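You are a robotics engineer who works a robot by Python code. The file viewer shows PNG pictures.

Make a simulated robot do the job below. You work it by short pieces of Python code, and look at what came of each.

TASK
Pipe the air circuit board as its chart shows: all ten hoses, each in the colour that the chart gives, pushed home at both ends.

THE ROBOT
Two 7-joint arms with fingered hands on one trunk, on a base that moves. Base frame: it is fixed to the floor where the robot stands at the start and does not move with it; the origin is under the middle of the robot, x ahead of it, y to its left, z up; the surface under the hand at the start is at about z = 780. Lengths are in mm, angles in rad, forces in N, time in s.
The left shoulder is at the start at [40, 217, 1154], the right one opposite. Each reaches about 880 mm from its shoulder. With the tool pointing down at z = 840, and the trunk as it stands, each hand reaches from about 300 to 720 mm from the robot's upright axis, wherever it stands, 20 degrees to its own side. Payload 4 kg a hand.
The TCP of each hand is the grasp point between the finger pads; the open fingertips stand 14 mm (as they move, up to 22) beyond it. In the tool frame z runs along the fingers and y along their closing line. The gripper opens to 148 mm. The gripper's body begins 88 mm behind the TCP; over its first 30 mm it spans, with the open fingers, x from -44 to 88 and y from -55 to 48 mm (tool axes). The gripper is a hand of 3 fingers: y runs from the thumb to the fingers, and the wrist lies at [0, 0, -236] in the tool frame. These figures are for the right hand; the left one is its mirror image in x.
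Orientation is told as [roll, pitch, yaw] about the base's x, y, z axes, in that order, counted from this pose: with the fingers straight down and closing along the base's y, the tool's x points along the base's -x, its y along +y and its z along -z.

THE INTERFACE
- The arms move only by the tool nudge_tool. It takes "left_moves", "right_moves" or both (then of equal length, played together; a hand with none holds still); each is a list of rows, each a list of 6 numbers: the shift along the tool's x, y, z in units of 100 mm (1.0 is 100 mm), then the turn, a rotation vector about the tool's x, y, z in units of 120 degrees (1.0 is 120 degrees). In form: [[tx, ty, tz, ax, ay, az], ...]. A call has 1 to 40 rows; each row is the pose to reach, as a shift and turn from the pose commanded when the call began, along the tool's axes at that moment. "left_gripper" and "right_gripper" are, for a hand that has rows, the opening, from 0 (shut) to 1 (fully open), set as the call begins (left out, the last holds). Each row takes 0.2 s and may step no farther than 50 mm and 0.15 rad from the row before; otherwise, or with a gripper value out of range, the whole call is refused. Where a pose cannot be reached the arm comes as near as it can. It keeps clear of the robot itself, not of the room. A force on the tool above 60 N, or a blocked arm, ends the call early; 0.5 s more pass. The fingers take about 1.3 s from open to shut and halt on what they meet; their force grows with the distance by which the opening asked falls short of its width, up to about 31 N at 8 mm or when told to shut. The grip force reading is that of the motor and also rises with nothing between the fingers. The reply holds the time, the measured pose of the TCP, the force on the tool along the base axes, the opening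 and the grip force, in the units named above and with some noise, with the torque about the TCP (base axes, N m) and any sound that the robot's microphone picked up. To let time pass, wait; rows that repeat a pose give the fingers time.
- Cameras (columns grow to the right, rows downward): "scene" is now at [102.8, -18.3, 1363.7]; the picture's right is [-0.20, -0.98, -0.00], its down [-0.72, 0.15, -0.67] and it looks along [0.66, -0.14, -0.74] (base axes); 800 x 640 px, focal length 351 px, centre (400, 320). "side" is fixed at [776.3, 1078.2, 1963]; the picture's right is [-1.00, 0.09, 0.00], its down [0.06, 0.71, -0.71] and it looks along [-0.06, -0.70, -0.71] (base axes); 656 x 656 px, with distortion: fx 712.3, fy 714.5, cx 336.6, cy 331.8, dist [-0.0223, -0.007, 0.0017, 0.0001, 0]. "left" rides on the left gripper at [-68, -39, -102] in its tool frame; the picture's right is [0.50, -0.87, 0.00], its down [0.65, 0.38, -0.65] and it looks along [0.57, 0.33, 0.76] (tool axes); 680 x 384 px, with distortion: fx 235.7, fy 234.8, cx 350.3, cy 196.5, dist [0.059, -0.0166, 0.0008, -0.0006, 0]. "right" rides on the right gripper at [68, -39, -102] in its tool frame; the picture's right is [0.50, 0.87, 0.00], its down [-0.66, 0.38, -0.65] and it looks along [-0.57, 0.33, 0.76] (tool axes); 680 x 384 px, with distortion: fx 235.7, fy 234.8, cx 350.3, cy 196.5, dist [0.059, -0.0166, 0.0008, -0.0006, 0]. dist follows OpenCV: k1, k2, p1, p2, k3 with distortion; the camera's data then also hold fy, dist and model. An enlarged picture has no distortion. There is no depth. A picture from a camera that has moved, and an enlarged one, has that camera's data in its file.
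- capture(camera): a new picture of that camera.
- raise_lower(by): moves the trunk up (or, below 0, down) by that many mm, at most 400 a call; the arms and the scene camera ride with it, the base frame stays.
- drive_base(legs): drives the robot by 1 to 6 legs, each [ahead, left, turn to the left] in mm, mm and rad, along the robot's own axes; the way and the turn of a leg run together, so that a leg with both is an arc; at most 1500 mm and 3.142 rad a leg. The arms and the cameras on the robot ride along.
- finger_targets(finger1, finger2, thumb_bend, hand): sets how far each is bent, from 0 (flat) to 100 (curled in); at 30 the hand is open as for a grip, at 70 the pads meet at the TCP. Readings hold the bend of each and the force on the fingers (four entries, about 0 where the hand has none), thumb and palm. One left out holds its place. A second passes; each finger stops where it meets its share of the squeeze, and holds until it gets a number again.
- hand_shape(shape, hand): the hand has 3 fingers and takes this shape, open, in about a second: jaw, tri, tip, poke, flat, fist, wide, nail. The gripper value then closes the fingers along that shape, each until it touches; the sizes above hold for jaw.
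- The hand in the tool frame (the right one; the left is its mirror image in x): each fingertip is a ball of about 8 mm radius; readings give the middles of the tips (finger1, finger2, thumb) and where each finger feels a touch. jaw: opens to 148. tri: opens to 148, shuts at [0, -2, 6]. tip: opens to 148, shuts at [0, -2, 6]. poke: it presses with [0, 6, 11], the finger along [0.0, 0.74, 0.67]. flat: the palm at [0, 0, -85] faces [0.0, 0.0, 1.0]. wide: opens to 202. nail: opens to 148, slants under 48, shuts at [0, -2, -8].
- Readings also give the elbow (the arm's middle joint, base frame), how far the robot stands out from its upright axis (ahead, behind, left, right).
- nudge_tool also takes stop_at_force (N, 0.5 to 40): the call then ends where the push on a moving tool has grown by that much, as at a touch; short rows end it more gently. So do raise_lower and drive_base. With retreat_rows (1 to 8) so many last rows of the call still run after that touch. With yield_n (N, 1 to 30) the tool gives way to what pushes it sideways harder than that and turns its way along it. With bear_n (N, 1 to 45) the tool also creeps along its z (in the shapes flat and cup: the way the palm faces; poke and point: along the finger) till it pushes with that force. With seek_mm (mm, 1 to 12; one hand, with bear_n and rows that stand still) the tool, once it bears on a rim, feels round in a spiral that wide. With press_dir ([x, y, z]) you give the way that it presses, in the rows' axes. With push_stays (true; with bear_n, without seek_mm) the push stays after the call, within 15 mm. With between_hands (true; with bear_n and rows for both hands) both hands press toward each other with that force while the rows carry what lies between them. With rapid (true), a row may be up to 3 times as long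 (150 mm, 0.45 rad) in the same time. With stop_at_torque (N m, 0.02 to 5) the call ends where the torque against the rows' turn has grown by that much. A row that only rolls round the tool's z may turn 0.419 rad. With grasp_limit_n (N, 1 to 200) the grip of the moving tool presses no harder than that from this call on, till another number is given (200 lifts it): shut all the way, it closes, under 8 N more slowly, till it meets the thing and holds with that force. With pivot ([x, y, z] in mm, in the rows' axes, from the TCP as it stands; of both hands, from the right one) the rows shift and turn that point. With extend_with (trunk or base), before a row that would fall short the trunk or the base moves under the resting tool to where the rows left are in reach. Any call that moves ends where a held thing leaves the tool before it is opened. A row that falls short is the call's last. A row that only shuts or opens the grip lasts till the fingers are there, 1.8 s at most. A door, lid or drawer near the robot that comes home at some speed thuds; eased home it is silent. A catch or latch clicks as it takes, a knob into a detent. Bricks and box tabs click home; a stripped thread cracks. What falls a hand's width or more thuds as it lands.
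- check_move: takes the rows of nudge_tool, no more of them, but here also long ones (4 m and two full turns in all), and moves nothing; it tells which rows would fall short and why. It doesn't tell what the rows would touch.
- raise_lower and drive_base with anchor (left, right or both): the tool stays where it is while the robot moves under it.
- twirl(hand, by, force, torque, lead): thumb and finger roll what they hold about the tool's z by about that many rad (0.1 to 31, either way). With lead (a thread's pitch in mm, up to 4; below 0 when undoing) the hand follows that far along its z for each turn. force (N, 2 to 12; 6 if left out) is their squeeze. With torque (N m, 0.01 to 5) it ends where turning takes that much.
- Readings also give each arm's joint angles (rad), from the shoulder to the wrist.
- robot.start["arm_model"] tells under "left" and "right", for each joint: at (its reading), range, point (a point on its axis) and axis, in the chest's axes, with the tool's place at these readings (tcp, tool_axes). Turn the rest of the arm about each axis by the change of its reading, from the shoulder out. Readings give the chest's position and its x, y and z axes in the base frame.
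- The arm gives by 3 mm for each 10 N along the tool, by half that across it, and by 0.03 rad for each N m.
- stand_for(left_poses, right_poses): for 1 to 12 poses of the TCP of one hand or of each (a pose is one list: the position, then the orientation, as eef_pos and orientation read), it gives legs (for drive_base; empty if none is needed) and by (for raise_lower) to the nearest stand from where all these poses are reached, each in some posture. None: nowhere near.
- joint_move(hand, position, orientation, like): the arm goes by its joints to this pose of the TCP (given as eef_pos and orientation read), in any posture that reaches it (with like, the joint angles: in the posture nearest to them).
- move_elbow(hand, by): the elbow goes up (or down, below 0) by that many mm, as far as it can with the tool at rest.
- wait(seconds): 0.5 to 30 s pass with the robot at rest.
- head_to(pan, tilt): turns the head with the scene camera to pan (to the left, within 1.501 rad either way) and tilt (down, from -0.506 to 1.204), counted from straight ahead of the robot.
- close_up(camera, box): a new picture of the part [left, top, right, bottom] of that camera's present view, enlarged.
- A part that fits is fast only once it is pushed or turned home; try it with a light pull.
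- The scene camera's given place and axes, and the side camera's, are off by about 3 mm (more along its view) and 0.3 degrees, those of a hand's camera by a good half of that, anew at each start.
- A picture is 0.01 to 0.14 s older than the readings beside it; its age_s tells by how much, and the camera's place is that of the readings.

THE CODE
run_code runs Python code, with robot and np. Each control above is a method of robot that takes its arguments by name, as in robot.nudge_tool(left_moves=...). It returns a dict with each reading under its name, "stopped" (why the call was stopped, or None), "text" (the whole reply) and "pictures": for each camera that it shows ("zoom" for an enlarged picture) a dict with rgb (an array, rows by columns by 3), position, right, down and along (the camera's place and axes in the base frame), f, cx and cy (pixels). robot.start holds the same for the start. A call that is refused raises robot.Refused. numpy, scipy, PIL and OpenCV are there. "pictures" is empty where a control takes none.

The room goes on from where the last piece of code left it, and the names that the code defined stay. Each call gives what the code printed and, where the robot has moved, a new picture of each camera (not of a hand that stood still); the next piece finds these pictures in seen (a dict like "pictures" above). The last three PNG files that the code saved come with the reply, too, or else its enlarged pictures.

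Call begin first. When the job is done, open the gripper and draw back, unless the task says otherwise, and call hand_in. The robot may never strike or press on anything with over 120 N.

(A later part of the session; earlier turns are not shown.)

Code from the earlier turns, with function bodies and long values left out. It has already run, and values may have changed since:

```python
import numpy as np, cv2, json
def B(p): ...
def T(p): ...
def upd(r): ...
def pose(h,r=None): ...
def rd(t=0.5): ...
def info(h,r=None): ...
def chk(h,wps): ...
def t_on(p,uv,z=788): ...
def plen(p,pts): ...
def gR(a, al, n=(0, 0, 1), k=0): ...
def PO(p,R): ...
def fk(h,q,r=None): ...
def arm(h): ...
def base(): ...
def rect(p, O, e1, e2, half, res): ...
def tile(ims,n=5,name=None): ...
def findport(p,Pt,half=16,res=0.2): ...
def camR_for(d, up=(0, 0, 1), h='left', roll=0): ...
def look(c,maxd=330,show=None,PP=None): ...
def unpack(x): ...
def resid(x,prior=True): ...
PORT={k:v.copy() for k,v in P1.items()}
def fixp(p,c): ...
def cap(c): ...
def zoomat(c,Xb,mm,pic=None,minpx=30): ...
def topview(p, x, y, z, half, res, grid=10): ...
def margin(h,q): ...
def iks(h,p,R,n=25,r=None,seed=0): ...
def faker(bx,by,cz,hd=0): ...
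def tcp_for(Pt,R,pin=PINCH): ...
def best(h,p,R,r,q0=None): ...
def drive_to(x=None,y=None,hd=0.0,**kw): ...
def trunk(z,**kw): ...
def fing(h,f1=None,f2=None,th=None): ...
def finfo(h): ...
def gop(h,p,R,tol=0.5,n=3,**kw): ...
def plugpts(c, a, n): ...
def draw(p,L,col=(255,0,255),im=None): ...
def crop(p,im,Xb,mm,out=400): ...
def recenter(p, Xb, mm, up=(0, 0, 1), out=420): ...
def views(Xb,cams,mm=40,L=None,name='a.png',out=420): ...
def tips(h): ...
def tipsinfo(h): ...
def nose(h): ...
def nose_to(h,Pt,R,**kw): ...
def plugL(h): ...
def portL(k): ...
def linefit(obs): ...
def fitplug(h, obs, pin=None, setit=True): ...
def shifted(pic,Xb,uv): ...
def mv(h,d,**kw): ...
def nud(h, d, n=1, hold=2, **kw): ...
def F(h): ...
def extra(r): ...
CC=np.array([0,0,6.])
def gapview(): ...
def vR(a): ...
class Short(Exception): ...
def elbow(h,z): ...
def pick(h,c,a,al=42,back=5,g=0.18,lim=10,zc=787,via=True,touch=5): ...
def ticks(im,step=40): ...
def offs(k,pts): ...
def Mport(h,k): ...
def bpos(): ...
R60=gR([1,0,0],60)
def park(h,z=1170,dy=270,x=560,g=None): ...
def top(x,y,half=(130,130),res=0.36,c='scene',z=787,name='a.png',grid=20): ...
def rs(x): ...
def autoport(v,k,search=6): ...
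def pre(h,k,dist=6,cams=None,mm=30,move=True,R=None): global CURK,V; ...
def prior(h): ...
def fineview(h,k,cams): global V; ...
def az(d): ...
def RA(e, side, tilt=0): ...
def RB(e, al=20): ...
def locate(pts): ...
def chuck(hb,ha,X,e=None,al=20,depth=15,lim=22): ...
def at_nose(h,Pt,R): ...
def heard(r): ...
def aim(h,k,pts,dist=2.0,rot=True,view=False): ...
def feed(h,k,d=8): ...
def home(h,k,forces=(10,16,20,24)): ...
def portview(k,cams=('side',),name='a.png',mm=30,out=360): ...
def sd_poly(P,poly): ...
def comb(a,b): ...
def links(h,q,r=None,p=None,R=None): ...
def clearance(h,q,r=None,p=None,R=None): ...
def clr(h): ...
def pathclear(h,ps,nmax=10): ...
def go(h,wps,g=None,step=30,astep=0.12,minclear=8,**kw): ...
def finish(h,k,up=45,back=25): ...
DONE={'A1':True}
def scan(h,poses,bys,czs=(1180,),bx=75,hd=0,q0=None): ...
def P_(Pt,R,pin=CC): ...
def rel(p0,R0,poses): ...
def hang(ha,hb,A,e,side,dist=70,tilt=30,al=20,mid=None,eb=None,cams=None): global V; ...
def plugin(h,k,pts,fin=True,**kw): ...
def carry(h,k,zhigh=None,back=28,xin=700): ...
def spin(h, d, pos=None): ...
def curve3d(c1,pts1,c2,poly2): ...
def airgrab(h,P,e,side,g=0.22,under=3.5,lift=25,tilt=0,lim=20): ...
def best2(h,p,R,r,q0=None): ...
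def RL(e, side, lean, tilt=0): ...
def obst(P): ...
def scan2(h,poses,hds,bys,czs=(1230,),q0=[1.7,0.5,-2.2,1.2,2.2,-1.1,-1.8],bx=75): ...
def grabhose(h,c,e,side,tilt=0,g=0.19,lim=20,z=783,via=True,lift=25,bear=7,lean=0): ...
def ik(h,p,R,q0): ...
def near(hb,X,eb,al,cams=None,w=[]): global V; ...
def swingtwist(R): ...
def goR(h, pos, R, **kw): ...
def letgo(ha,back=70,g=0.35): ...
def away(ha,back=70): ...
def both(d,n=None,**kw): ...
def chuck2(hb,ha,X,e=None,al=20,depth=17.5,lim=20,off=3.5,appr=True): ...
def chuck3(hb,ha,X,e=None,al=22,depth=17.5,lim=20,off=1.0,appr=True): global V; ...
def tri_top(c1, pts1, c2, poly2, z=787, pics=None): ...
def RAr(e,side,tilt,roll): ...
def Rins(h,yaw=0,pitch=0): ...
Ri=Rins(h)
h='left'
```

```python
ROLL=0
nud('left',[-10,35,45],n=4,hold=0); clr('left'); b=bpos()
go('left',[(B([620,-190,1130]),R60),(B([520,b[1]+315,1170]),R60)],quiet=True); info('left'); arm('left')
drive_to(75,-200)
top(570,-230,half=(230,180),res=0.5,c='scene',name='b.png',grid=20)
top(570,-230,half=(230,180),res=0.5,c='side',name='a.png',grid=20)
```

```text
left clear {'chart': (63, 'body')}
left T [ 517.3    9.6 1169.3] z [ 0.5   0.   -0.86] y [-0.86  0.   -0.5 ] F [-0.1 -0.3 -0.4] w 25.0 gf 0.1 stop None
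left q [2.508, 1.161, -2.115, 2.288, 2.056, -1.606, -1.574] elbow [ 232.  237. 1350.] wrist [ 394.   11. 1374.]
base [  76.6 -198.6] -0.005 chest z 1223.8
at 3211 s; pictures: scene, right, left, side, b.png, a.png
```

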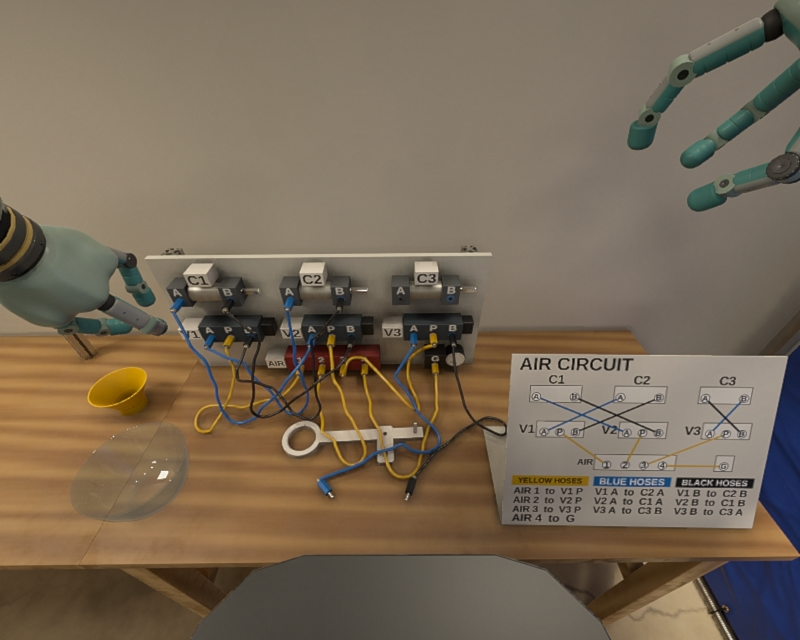

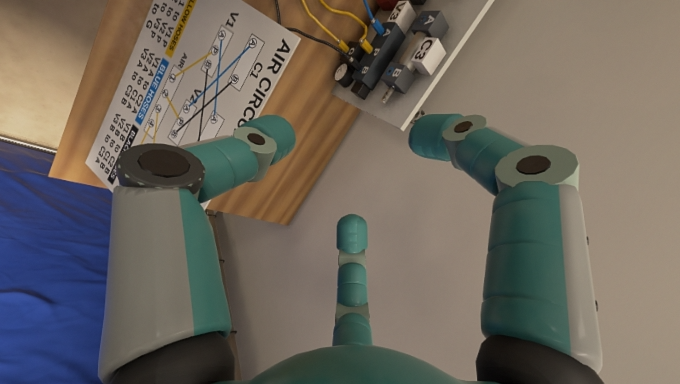

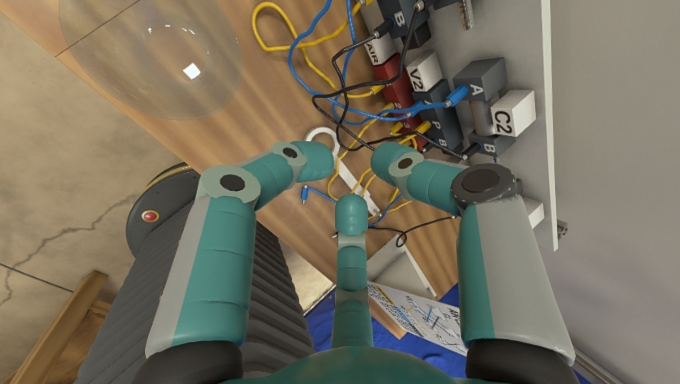

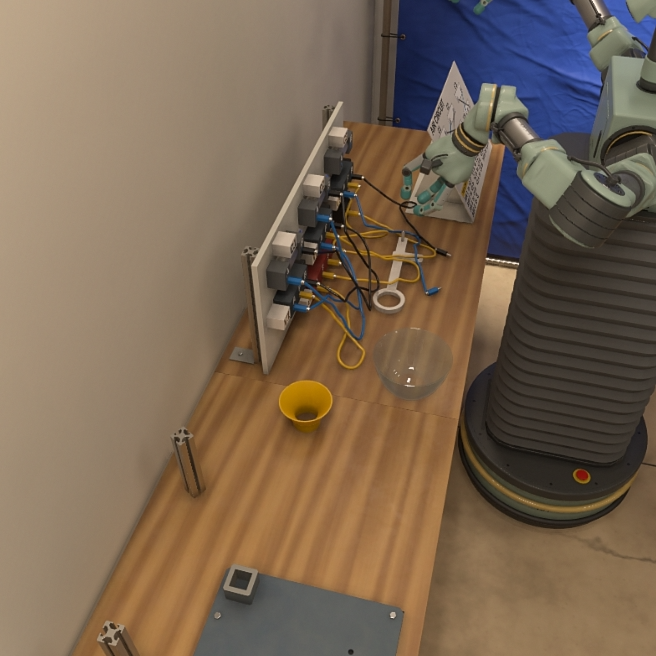

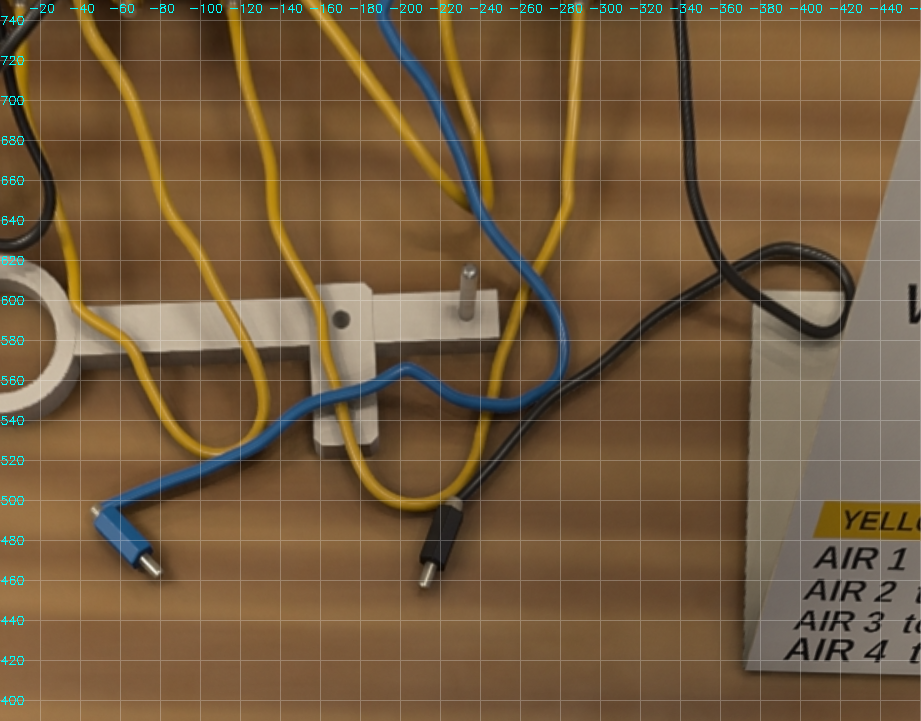

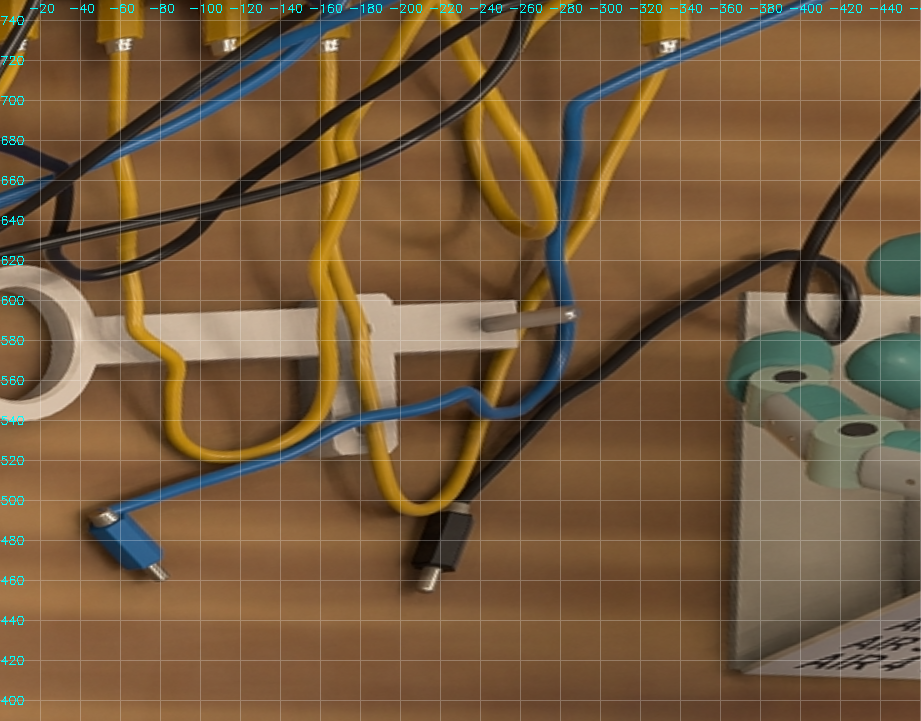

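```python
drive_to(75,-120)
goR('right',[500,-250,1180],RA(222,1),g=0.2); arm('right')
goR('right',[485,-80,1000],RA(222,1)); goR('right',[481,-61,870],RA(222,1)); info('right'); arm('right'); clr('right')
top(490,-70,half=(70,60),res=0.2,c='right',name='b.png',grid=10)
```

```text
base [  70.4 -123.1] -0.007 chest z 1222.8
right q [1.909, 0.548, -1.393, 1.857, 2.796, -2.293, -0.086] elbow [ 418. -502. 1341.] wrist [ 496. -245. 1419.]
right T [481.1 -59.9 871.1] z [-0.01 -0.   -1.  ] y [-0.67  0.74  0.  ] F [-0.6  0.1 -0.3] w 30.1 gf 0.0 stop None
right q [1.222, 0.08, -1.501, 1.714, 1.913, -2.037, -0.019] elbow [ 457. -337. 1097.] wrist [ 477.  -58. 1111.]
right clear {'chart': (58, 'upper')}
at 3223 s; pictures: scene, right, left, side, b.png
```

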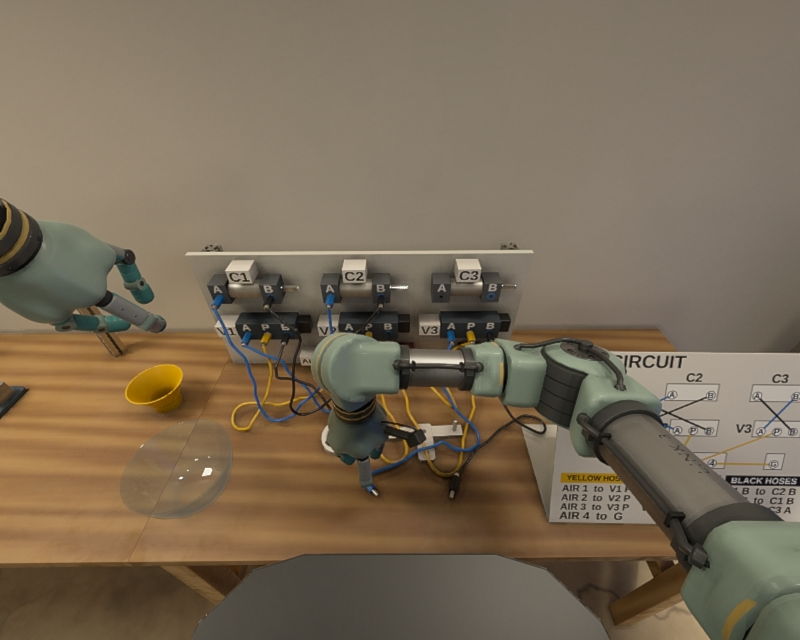

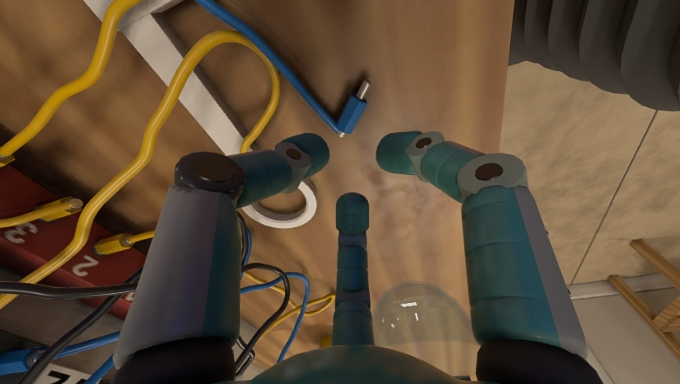

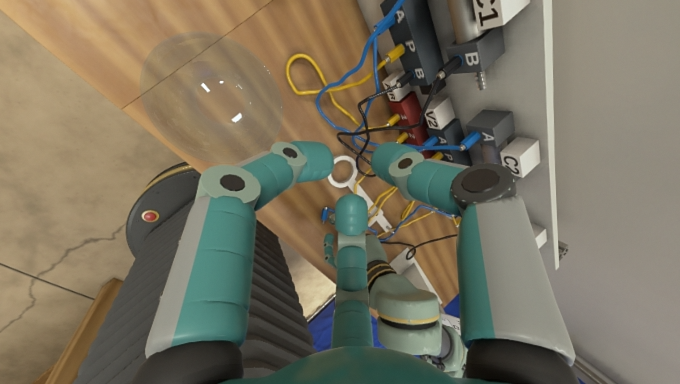

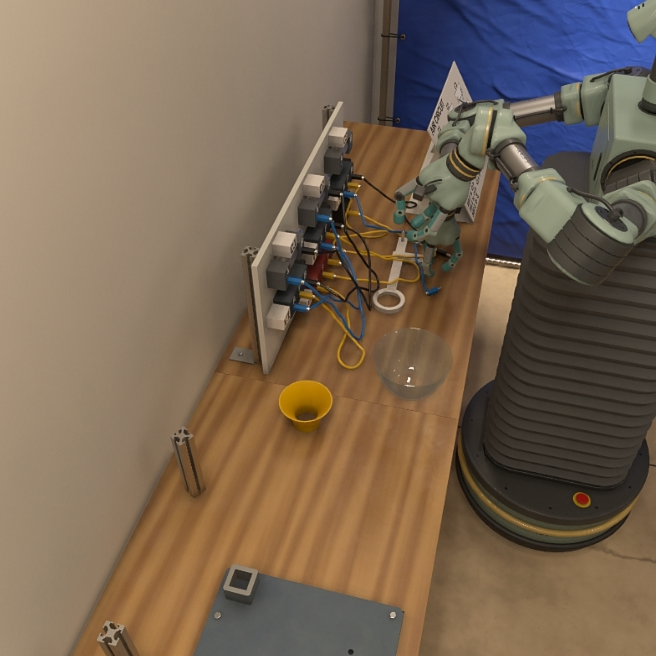

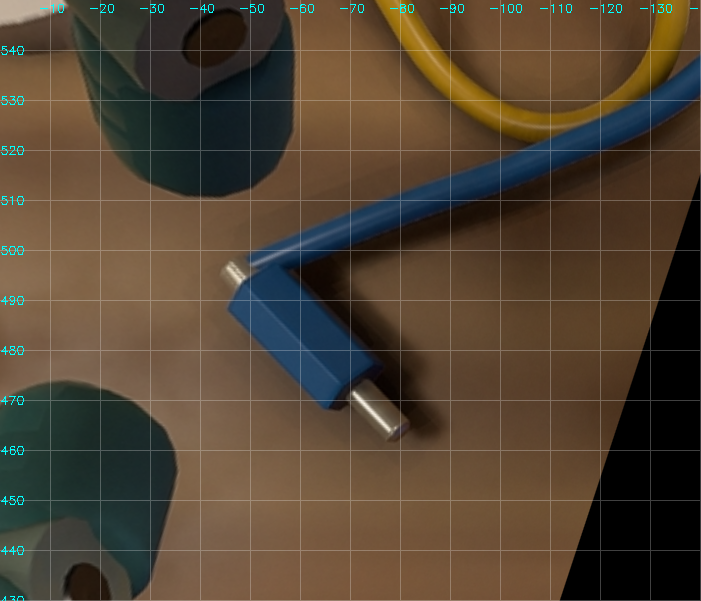

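```python
elbow('right',1200)
grabhose('right',(480,-61),225,1,g=0.19,lim=10,via=False,lift=30); finfo('right')
go('right',[(B([412,-75,818]),RA(200,1))],step=8,astep=0.06,quiet=True); finfo('right')
top(500,-150,half=(160,130),res=0.4,c='scene',name='b.png',grid=20)
```

```text
right q [1.546, 0.04, -1.899, 1.716, 1.925, -1.484, -0.183] elbow [ 478. -323. 1201.] wrist [ 478.  -59. 1110.]
right clear {}
down: tips [[460.3, -66.4, 789.7], [486.3, -38.7, 789.9], [496.5, -75.5, 789.4]] F [-0.8 -0.8  5.6] [3.3, 0.1, 0.0, 0.0, 0.4, 0.0]
shut z [789.7 789.9 790.3] [ 0.2 -0.7  5.9]
right clear {}
tips [[5.3, 2.9, 7.3], [-5.5, 3.2, 6.8], [-0.3, -7.2, 6.1]] w 0.0 None
right bend [70.0, 70.0, 70.0] tips [[5.3, 2.9, 7.3], [-5.5, 3.2, 6.8], [-0.3, -7.2, 6.1]] ff [0.1, 0.0, 0.0, 0.0, 0.1, 0.0] gf 9.5 []
right T [473.4 -62.9 819.6] z [ 0.01 -0.   -1.  ] y [-0.68  0.74 -0.01] F [ 0.1 -0.2  0.2] w 0.0 gf 9.4 stop stopped in row 3 (right hand): the held thing left the tool; the commanded pose is now the measured one
Traceback (most recent call last):
  File "code384", line 3, in <module>
    go('right',[(B([412,-75,818]),RA(200,1))],step=8,astep=0.06,quiet=True); finfo('right')
    ~~^^^^^^^^^^^^^^^^^^^^^^^^^^^^^^^^^^^^^^^^^^^^^^^^^^^^^^^^^^^^^^^^^^^^^
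  File "code77", line 41, in go
    return _go(h,wps,g=g,step=step,astep=astep,**kw)
  File "code46", line 18, in go
    if r['stopped'] and 'as much as was asked' not in r['stopped']: info(h); raise Short(r['stopped'])
                                                                             ^^^^^^^^^^^^^^^^^^^^^^^^^
Short: stopped in row 3 (right hand): the held thing left the tool; the commanded pose is now the measured one
at 3237 s; pictures: scene, right, side
```

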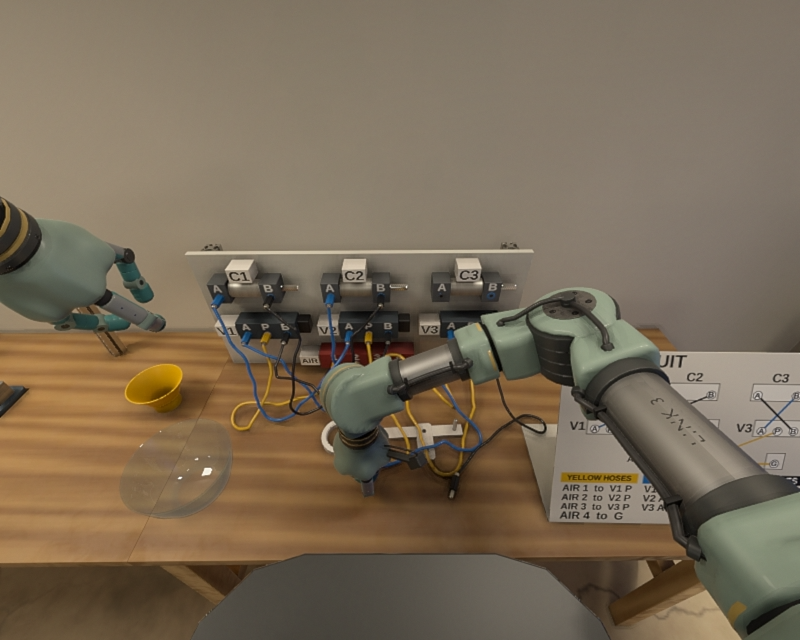

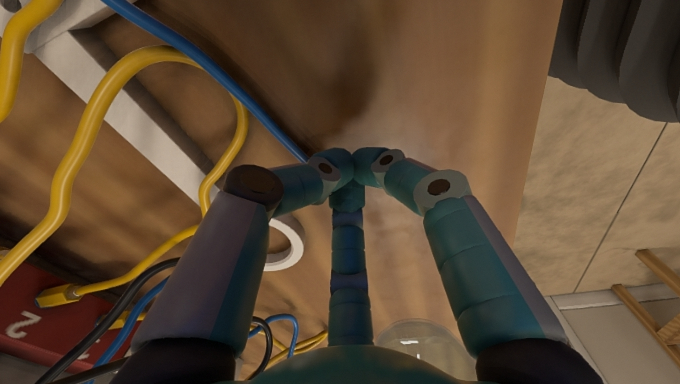

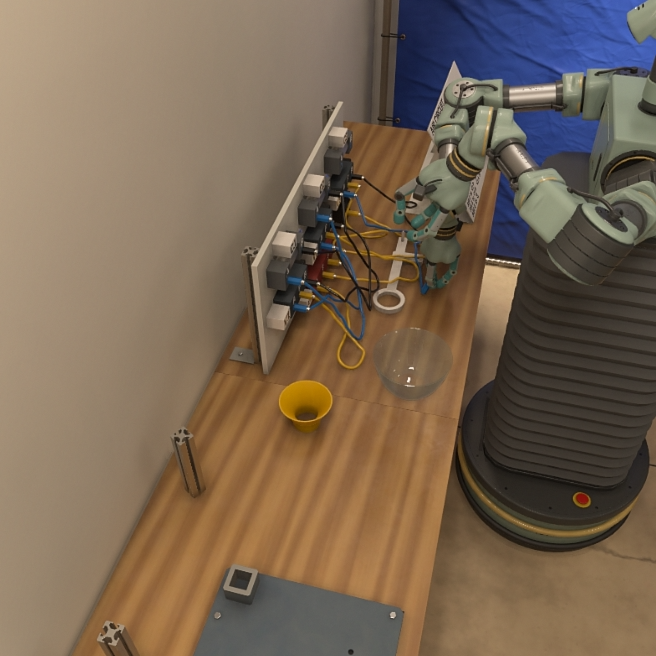

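```python
go('right',[(B([480,-55,875]),RA(222,1))],g=0.22,quiet=True)
top(490,-70,half=(80,70),res=0.25,c='right',name='b.png',grid=10)
top(490,-70,half=(80,70),res=0.25,c='side',name='a.png',grid=10)
```

```text
at 3238 s; pictures: scene, right, side, b.png, a.png
```

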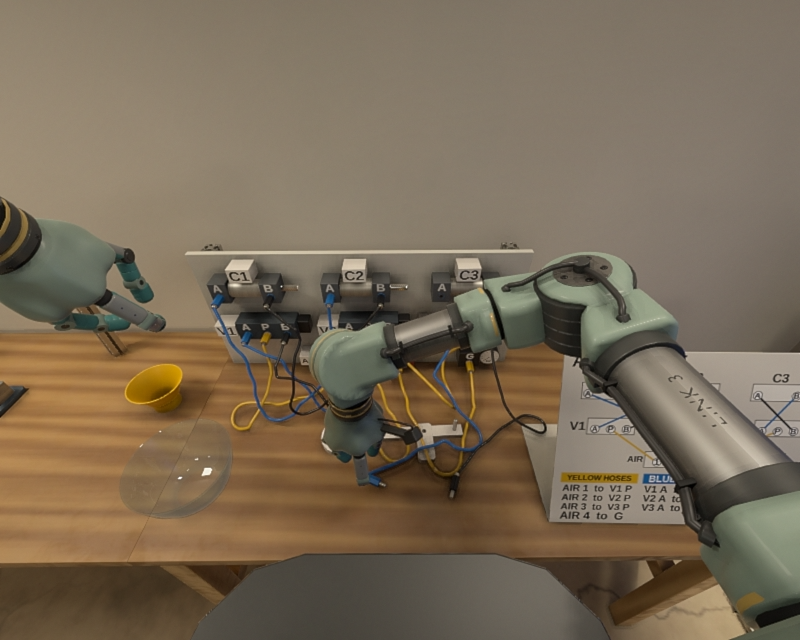

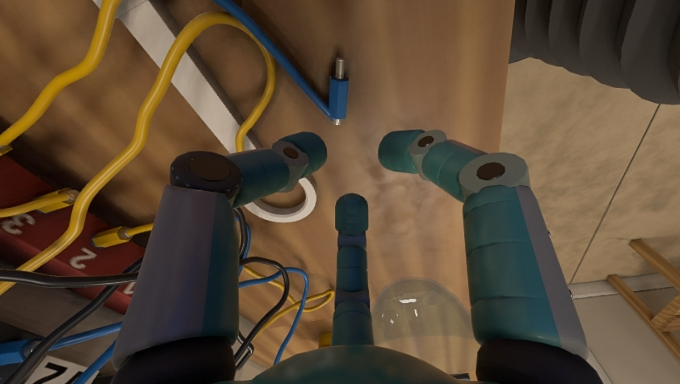

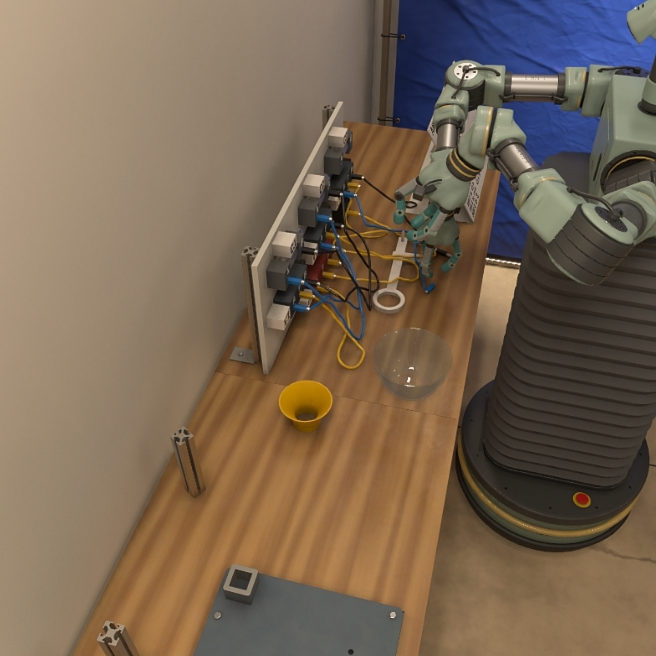

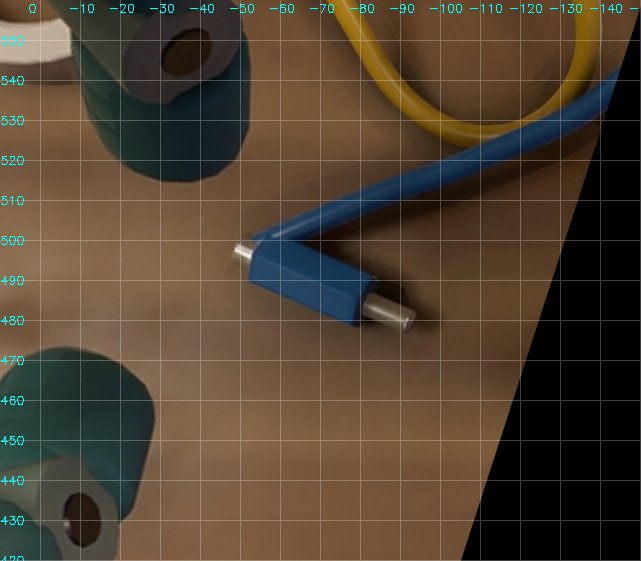

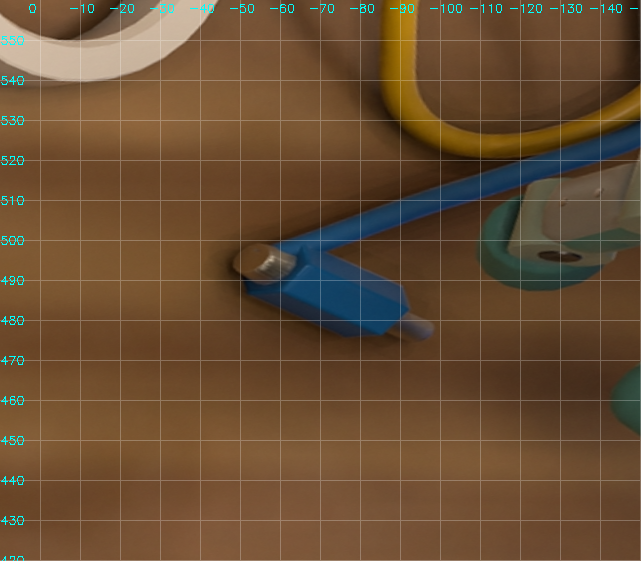

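```python
R=RA(262,1)
gop('right',tcp_for(np.array([526,-62,812.]),R,CC),R,g=0.07,tol=1.0,n=2); print(np.array(tips('right')).round(1)); clr('right')
r=go('right',[(tcp_for(np.array([526,-62,780.]),R,CC),R)],step=2,stop_at_force=2.5,quiet=True); print(np.array(tips('right')).round(1),F('right').round(1))
nud('right',[0,0,1.5],hold=2); print(np.array(tips('right')).round(1),F('right').round(1))
r=nud('right',[-75,-18,0],n=12,hold=1,stop_at_force=6); print(r['stopped'],F('right').round(1))
nud('right',[6,0,70],n=4,hold=1)
top(480,-110,half=(110,100),res=0.3,c='side',name='a.png',grid=10)
top(480,-110,half=(110,100),res=0.3,c='right',name='b.png',grid=10)
```

```text
[[518.2 -72.  811.8]
 [521.9 -50.6 811.3]
 [538.9 -63.3 812.2]]
right clear {}
[[517.9 -72.  788.6]
 [520.9 -49.6 788.5]
 [538.6 -63.3 789. ]] [ 0.  -0.6  1.8]
[[518.2 -73.  791.2]
 [521.2 -50.6 791.1]
 [539.  -64.4 791.6]] [-0.  -0.   0.2]
None [ 0.3 -0.3  0. ]
at 3250 s; pictures: scene, right, side, a.png, b.png
```

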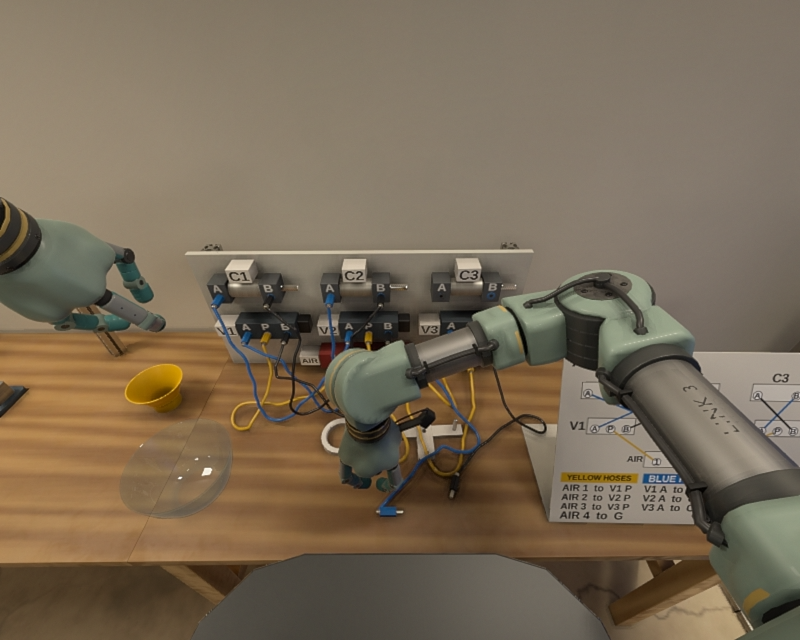

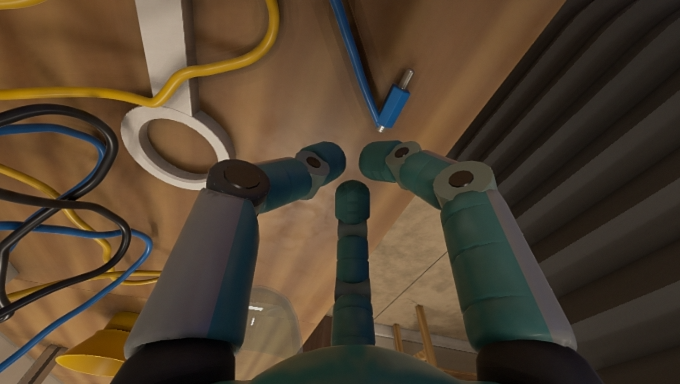

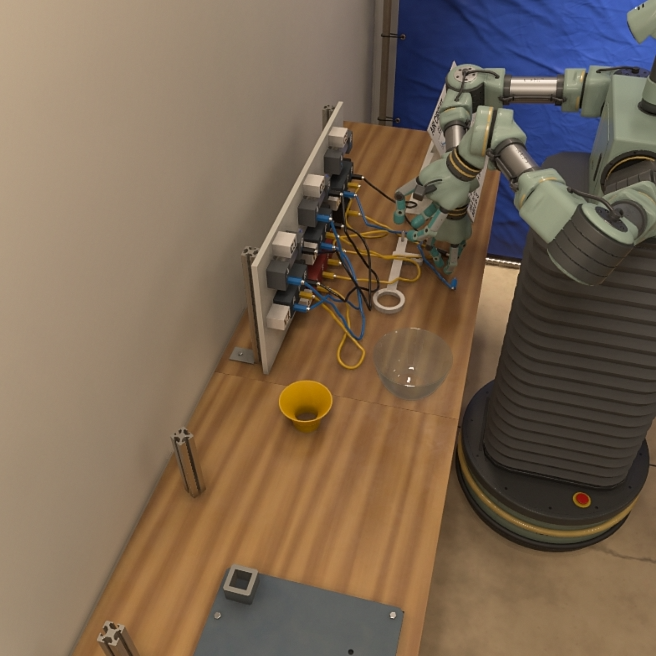

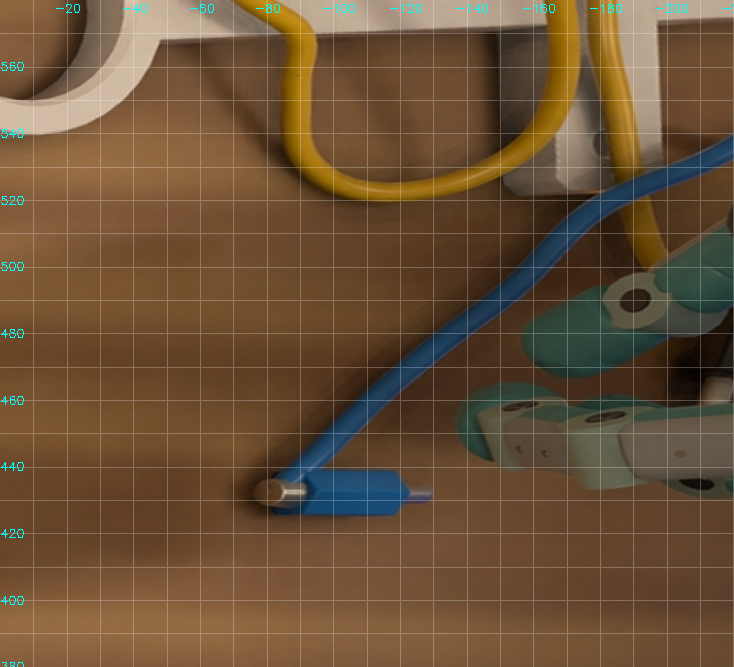

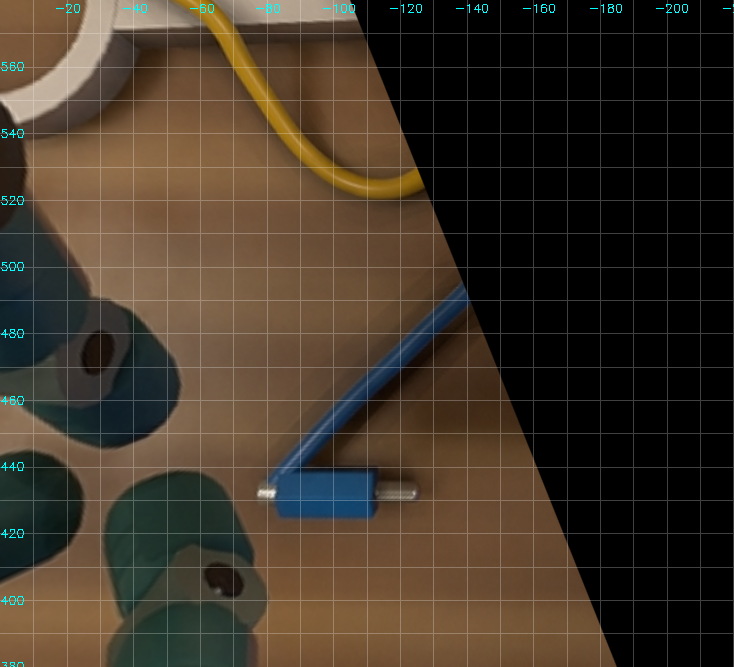

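```python
goR('right',[481,-129,885],RA(134,1),g=0.19); info('right'); arm('right'); clr('right')
top(480,-125,half=(60,55),res=0.2,c='right',name='b.png',grid=10)
top(480,-125,half=(60,55),res=0.2,c='side',name='a.png',grid=10)
```

```text
right T [ 482.4 -129.   885.4] z [-0. -0. -1.] y [ 0.72  0.7  -0.01] F [ 0.1 -0.3 -0.5] w 27.6 gf 0.0 stop None
right q [1.709, 0.164, -2.082, 1.878, 1.906, -1.255, 1.255] elbow [ 476. -370. 1258.] wrist [ 481. -125. 1123.]
right clear {}
at 3255 s; pictures: scene, right, side, b.png, a.png
```

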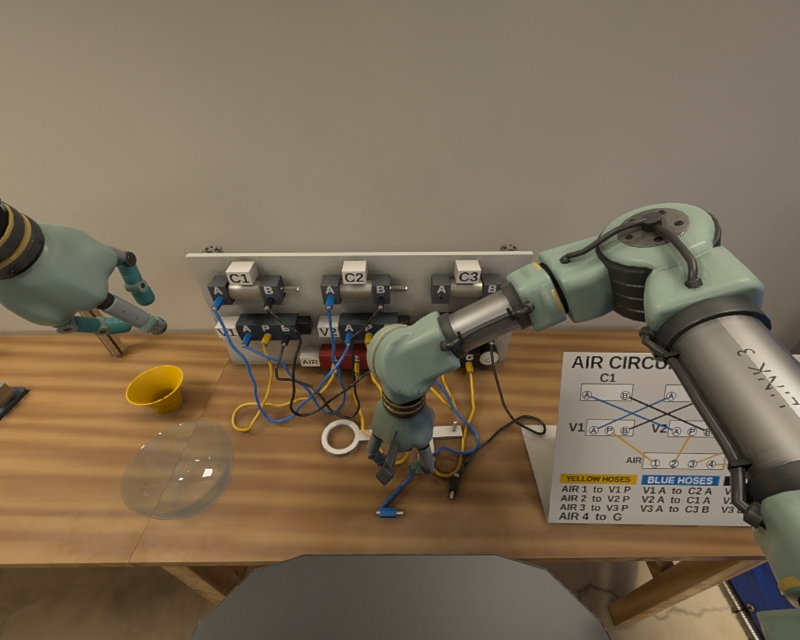

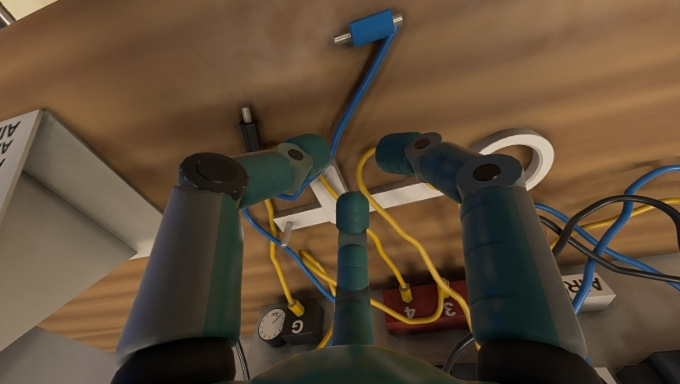

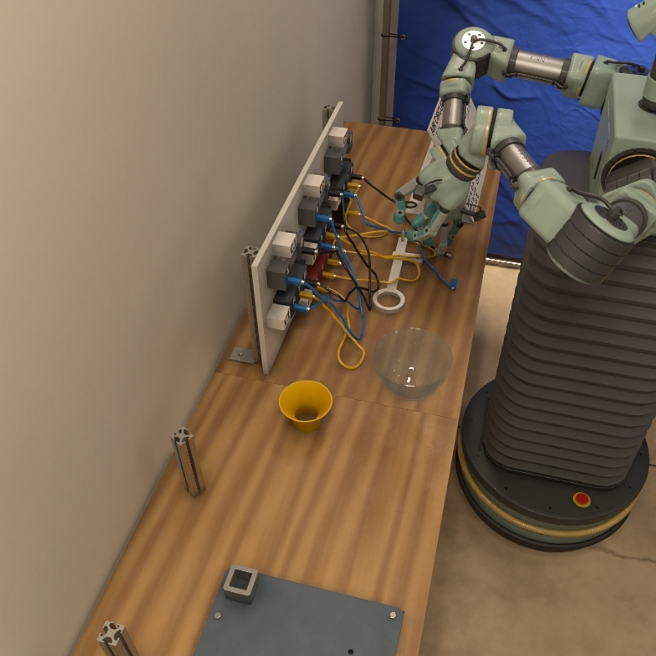

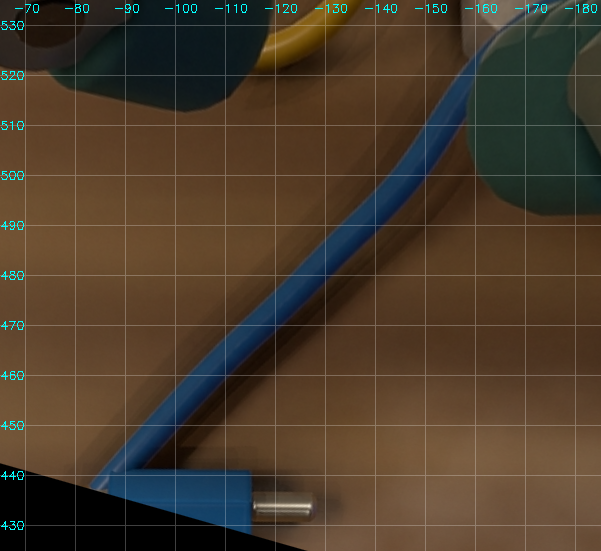

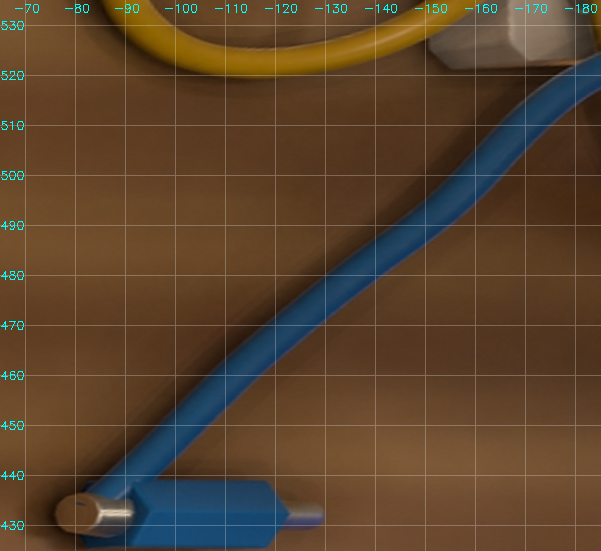

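```python
grabhose('right',(482,-130.5),133,1,via=False,lift=50); clr('right')
V=views(B([470,-120,820]),['right','scene','side'],80,out=400)
```

```text
right clear {}
down: tips [[476.7, -107.9, 789.3], [502.5, -135.2, 789.0], [465.3, -143.3, 788.4]] F [-0.3 -0.1  5.2] [1.5, 2.3, 0.1, 0.0, 2.8, 0.0]
shut z [789.2 790.3 788.9] [-0.3 -0.   6.8]
right clear {}
tips [[8.4, 5.1, 5.2], [-6.3, 3.9, 5.3], [0.1, -6.9, 6.6]] w 0.5 None
right clear {}
at 3264 s; pictures: scene, right, side, a.png
```

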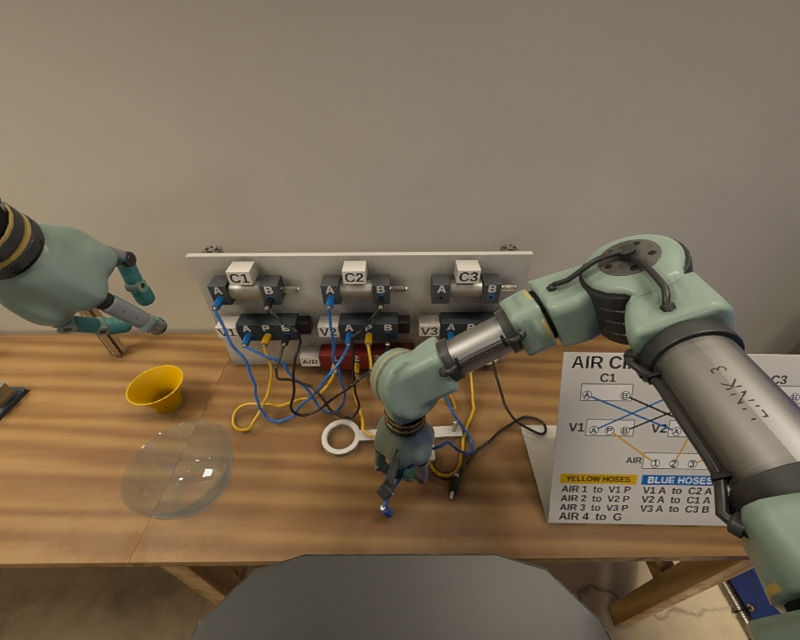

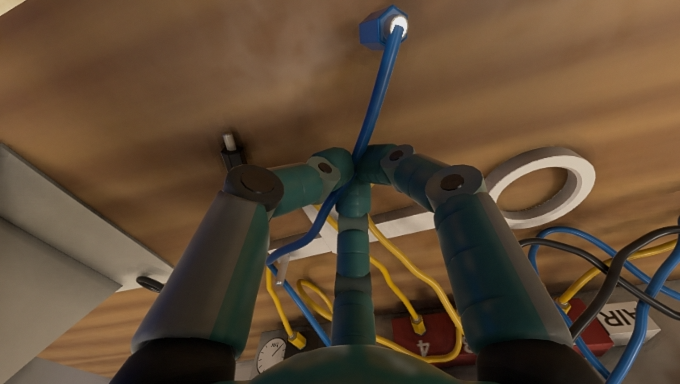

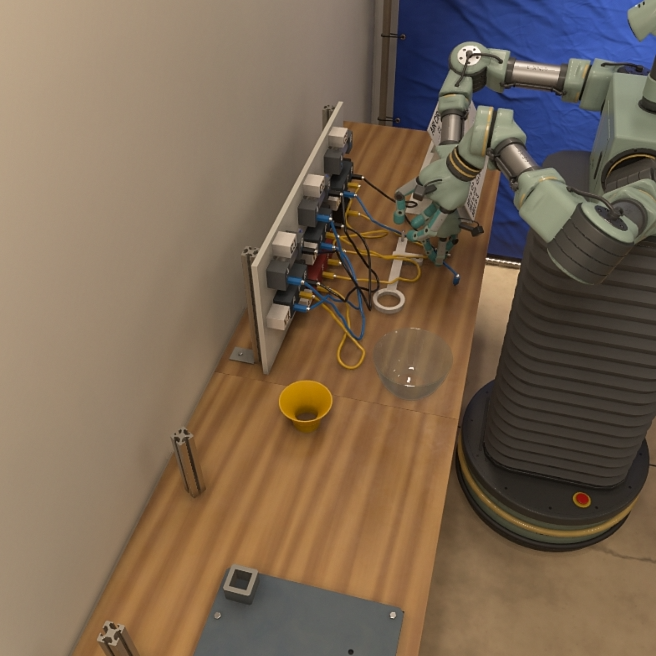

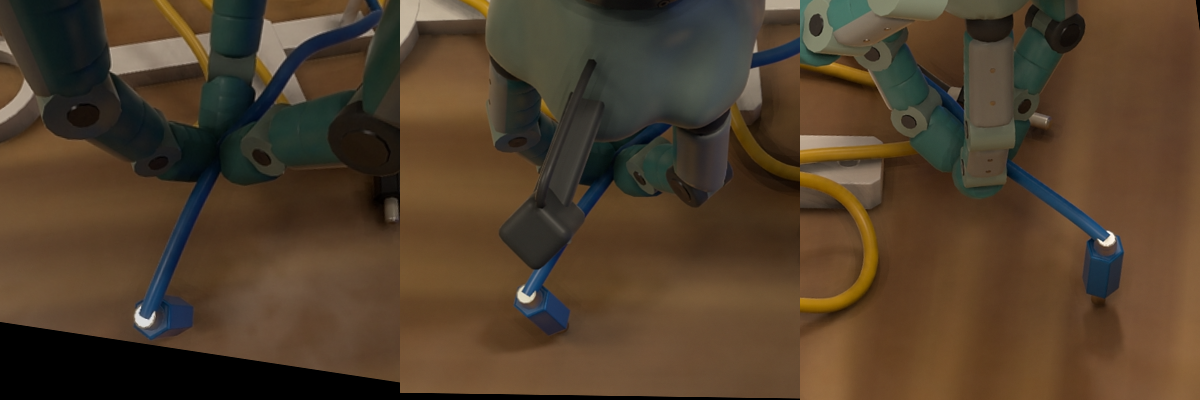

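```python
go('right',[(B([495,-165,950]),RA(125,1,5)),(B([525,-210,1085]),RA(98,1,25))],step=12,astep=0.07,quiet=True)
drive_to(75,-200,anchor='right'); rd(1); info('right'); arm('right'); clr('right'); info('left')
V=views(B([510,-140,1070]),['scene','right','side'],70,out=400)
```

```text
base [  81.  -199.7] -0.006 chest z 1222.1
right T [ 525.2 -206.3 1084.7] z [-0.06  0.42 -0.91] y [0.99 0.14 0.  ] F [-0.3  0.1 -0.3] w 0.5 gf 19.7 stop None
right q [1.983, 0.485, -1.887, 1.861, 2.414, -1.145, 1.361] elbow [ 429. -558. 1349.] wrist [ 535. -303. 1301.]
right clear {}
left T [ 519.1  118.8 1169.6] z [ 0.5   0.   -0.86] y [-0.86 -0.   -0.5 ] F [ 0.6  0.1 -0.6] w 25.0 gf 0.1 stop None
at 3274 s; pictures: scene, right, left, side, a.png
```

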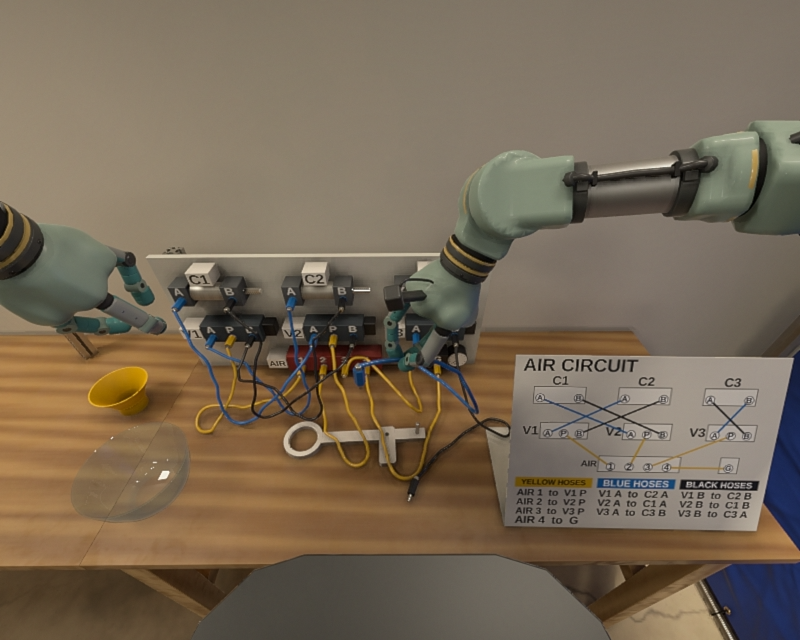

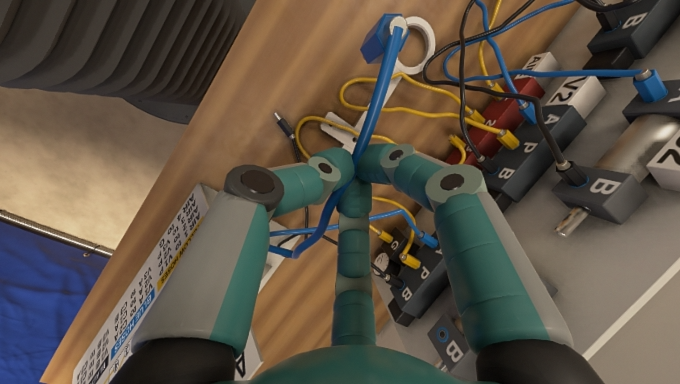

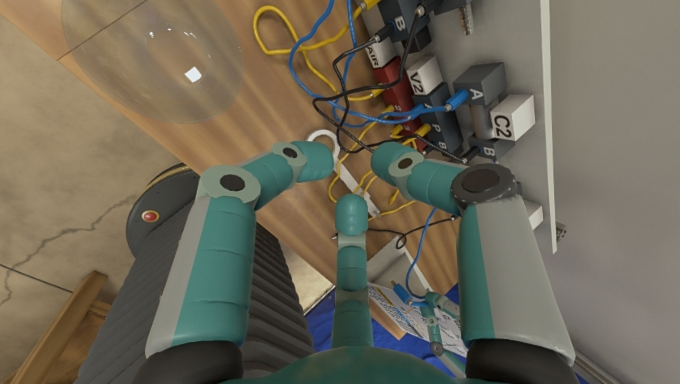

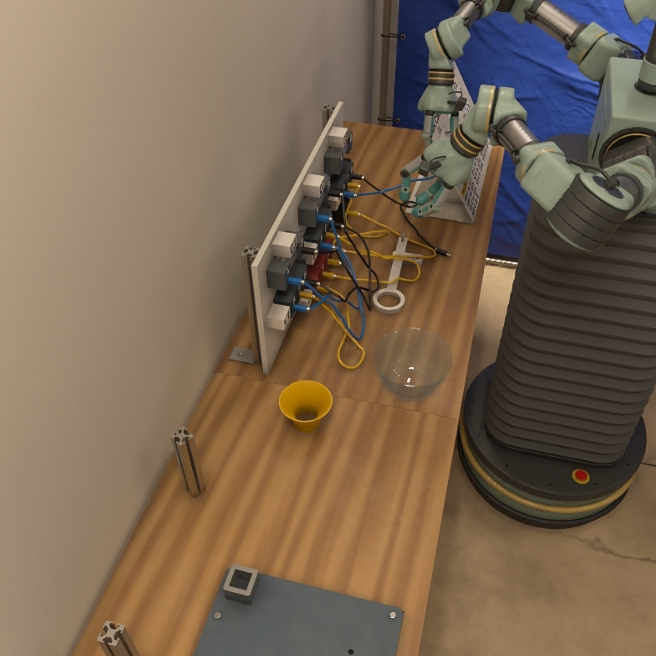

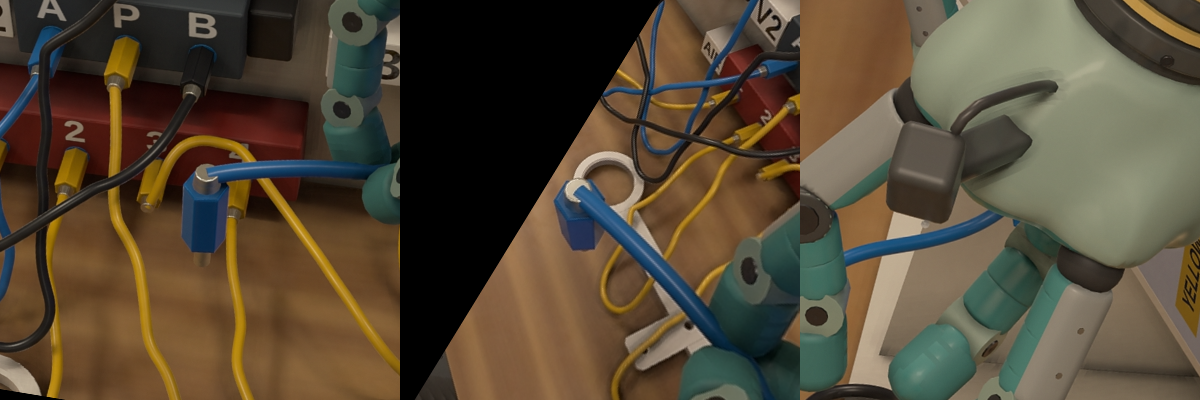

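```python
X=locate({'scene':[((206,172),0),((201,264),45.5)],'right':[((179,190),0)]})
A0=T(pose('right')[0])
go('right',[(B([530,-206,1085]),RA(90,1,32))],step=5,astep=0.04,quiet=True); rd(2)
V=views(B(X+[10,0,-10]),['scene','right'],55,out=400)
ims=[v['rgb'] for v in V.values()]; tile(ims,3,'b.png')
```

```text
ferrule top [ 501.71 -143.06 1091.9 ] res 1.3
at 3278 s; pictures: scene, right, side, a.png, b.png
```

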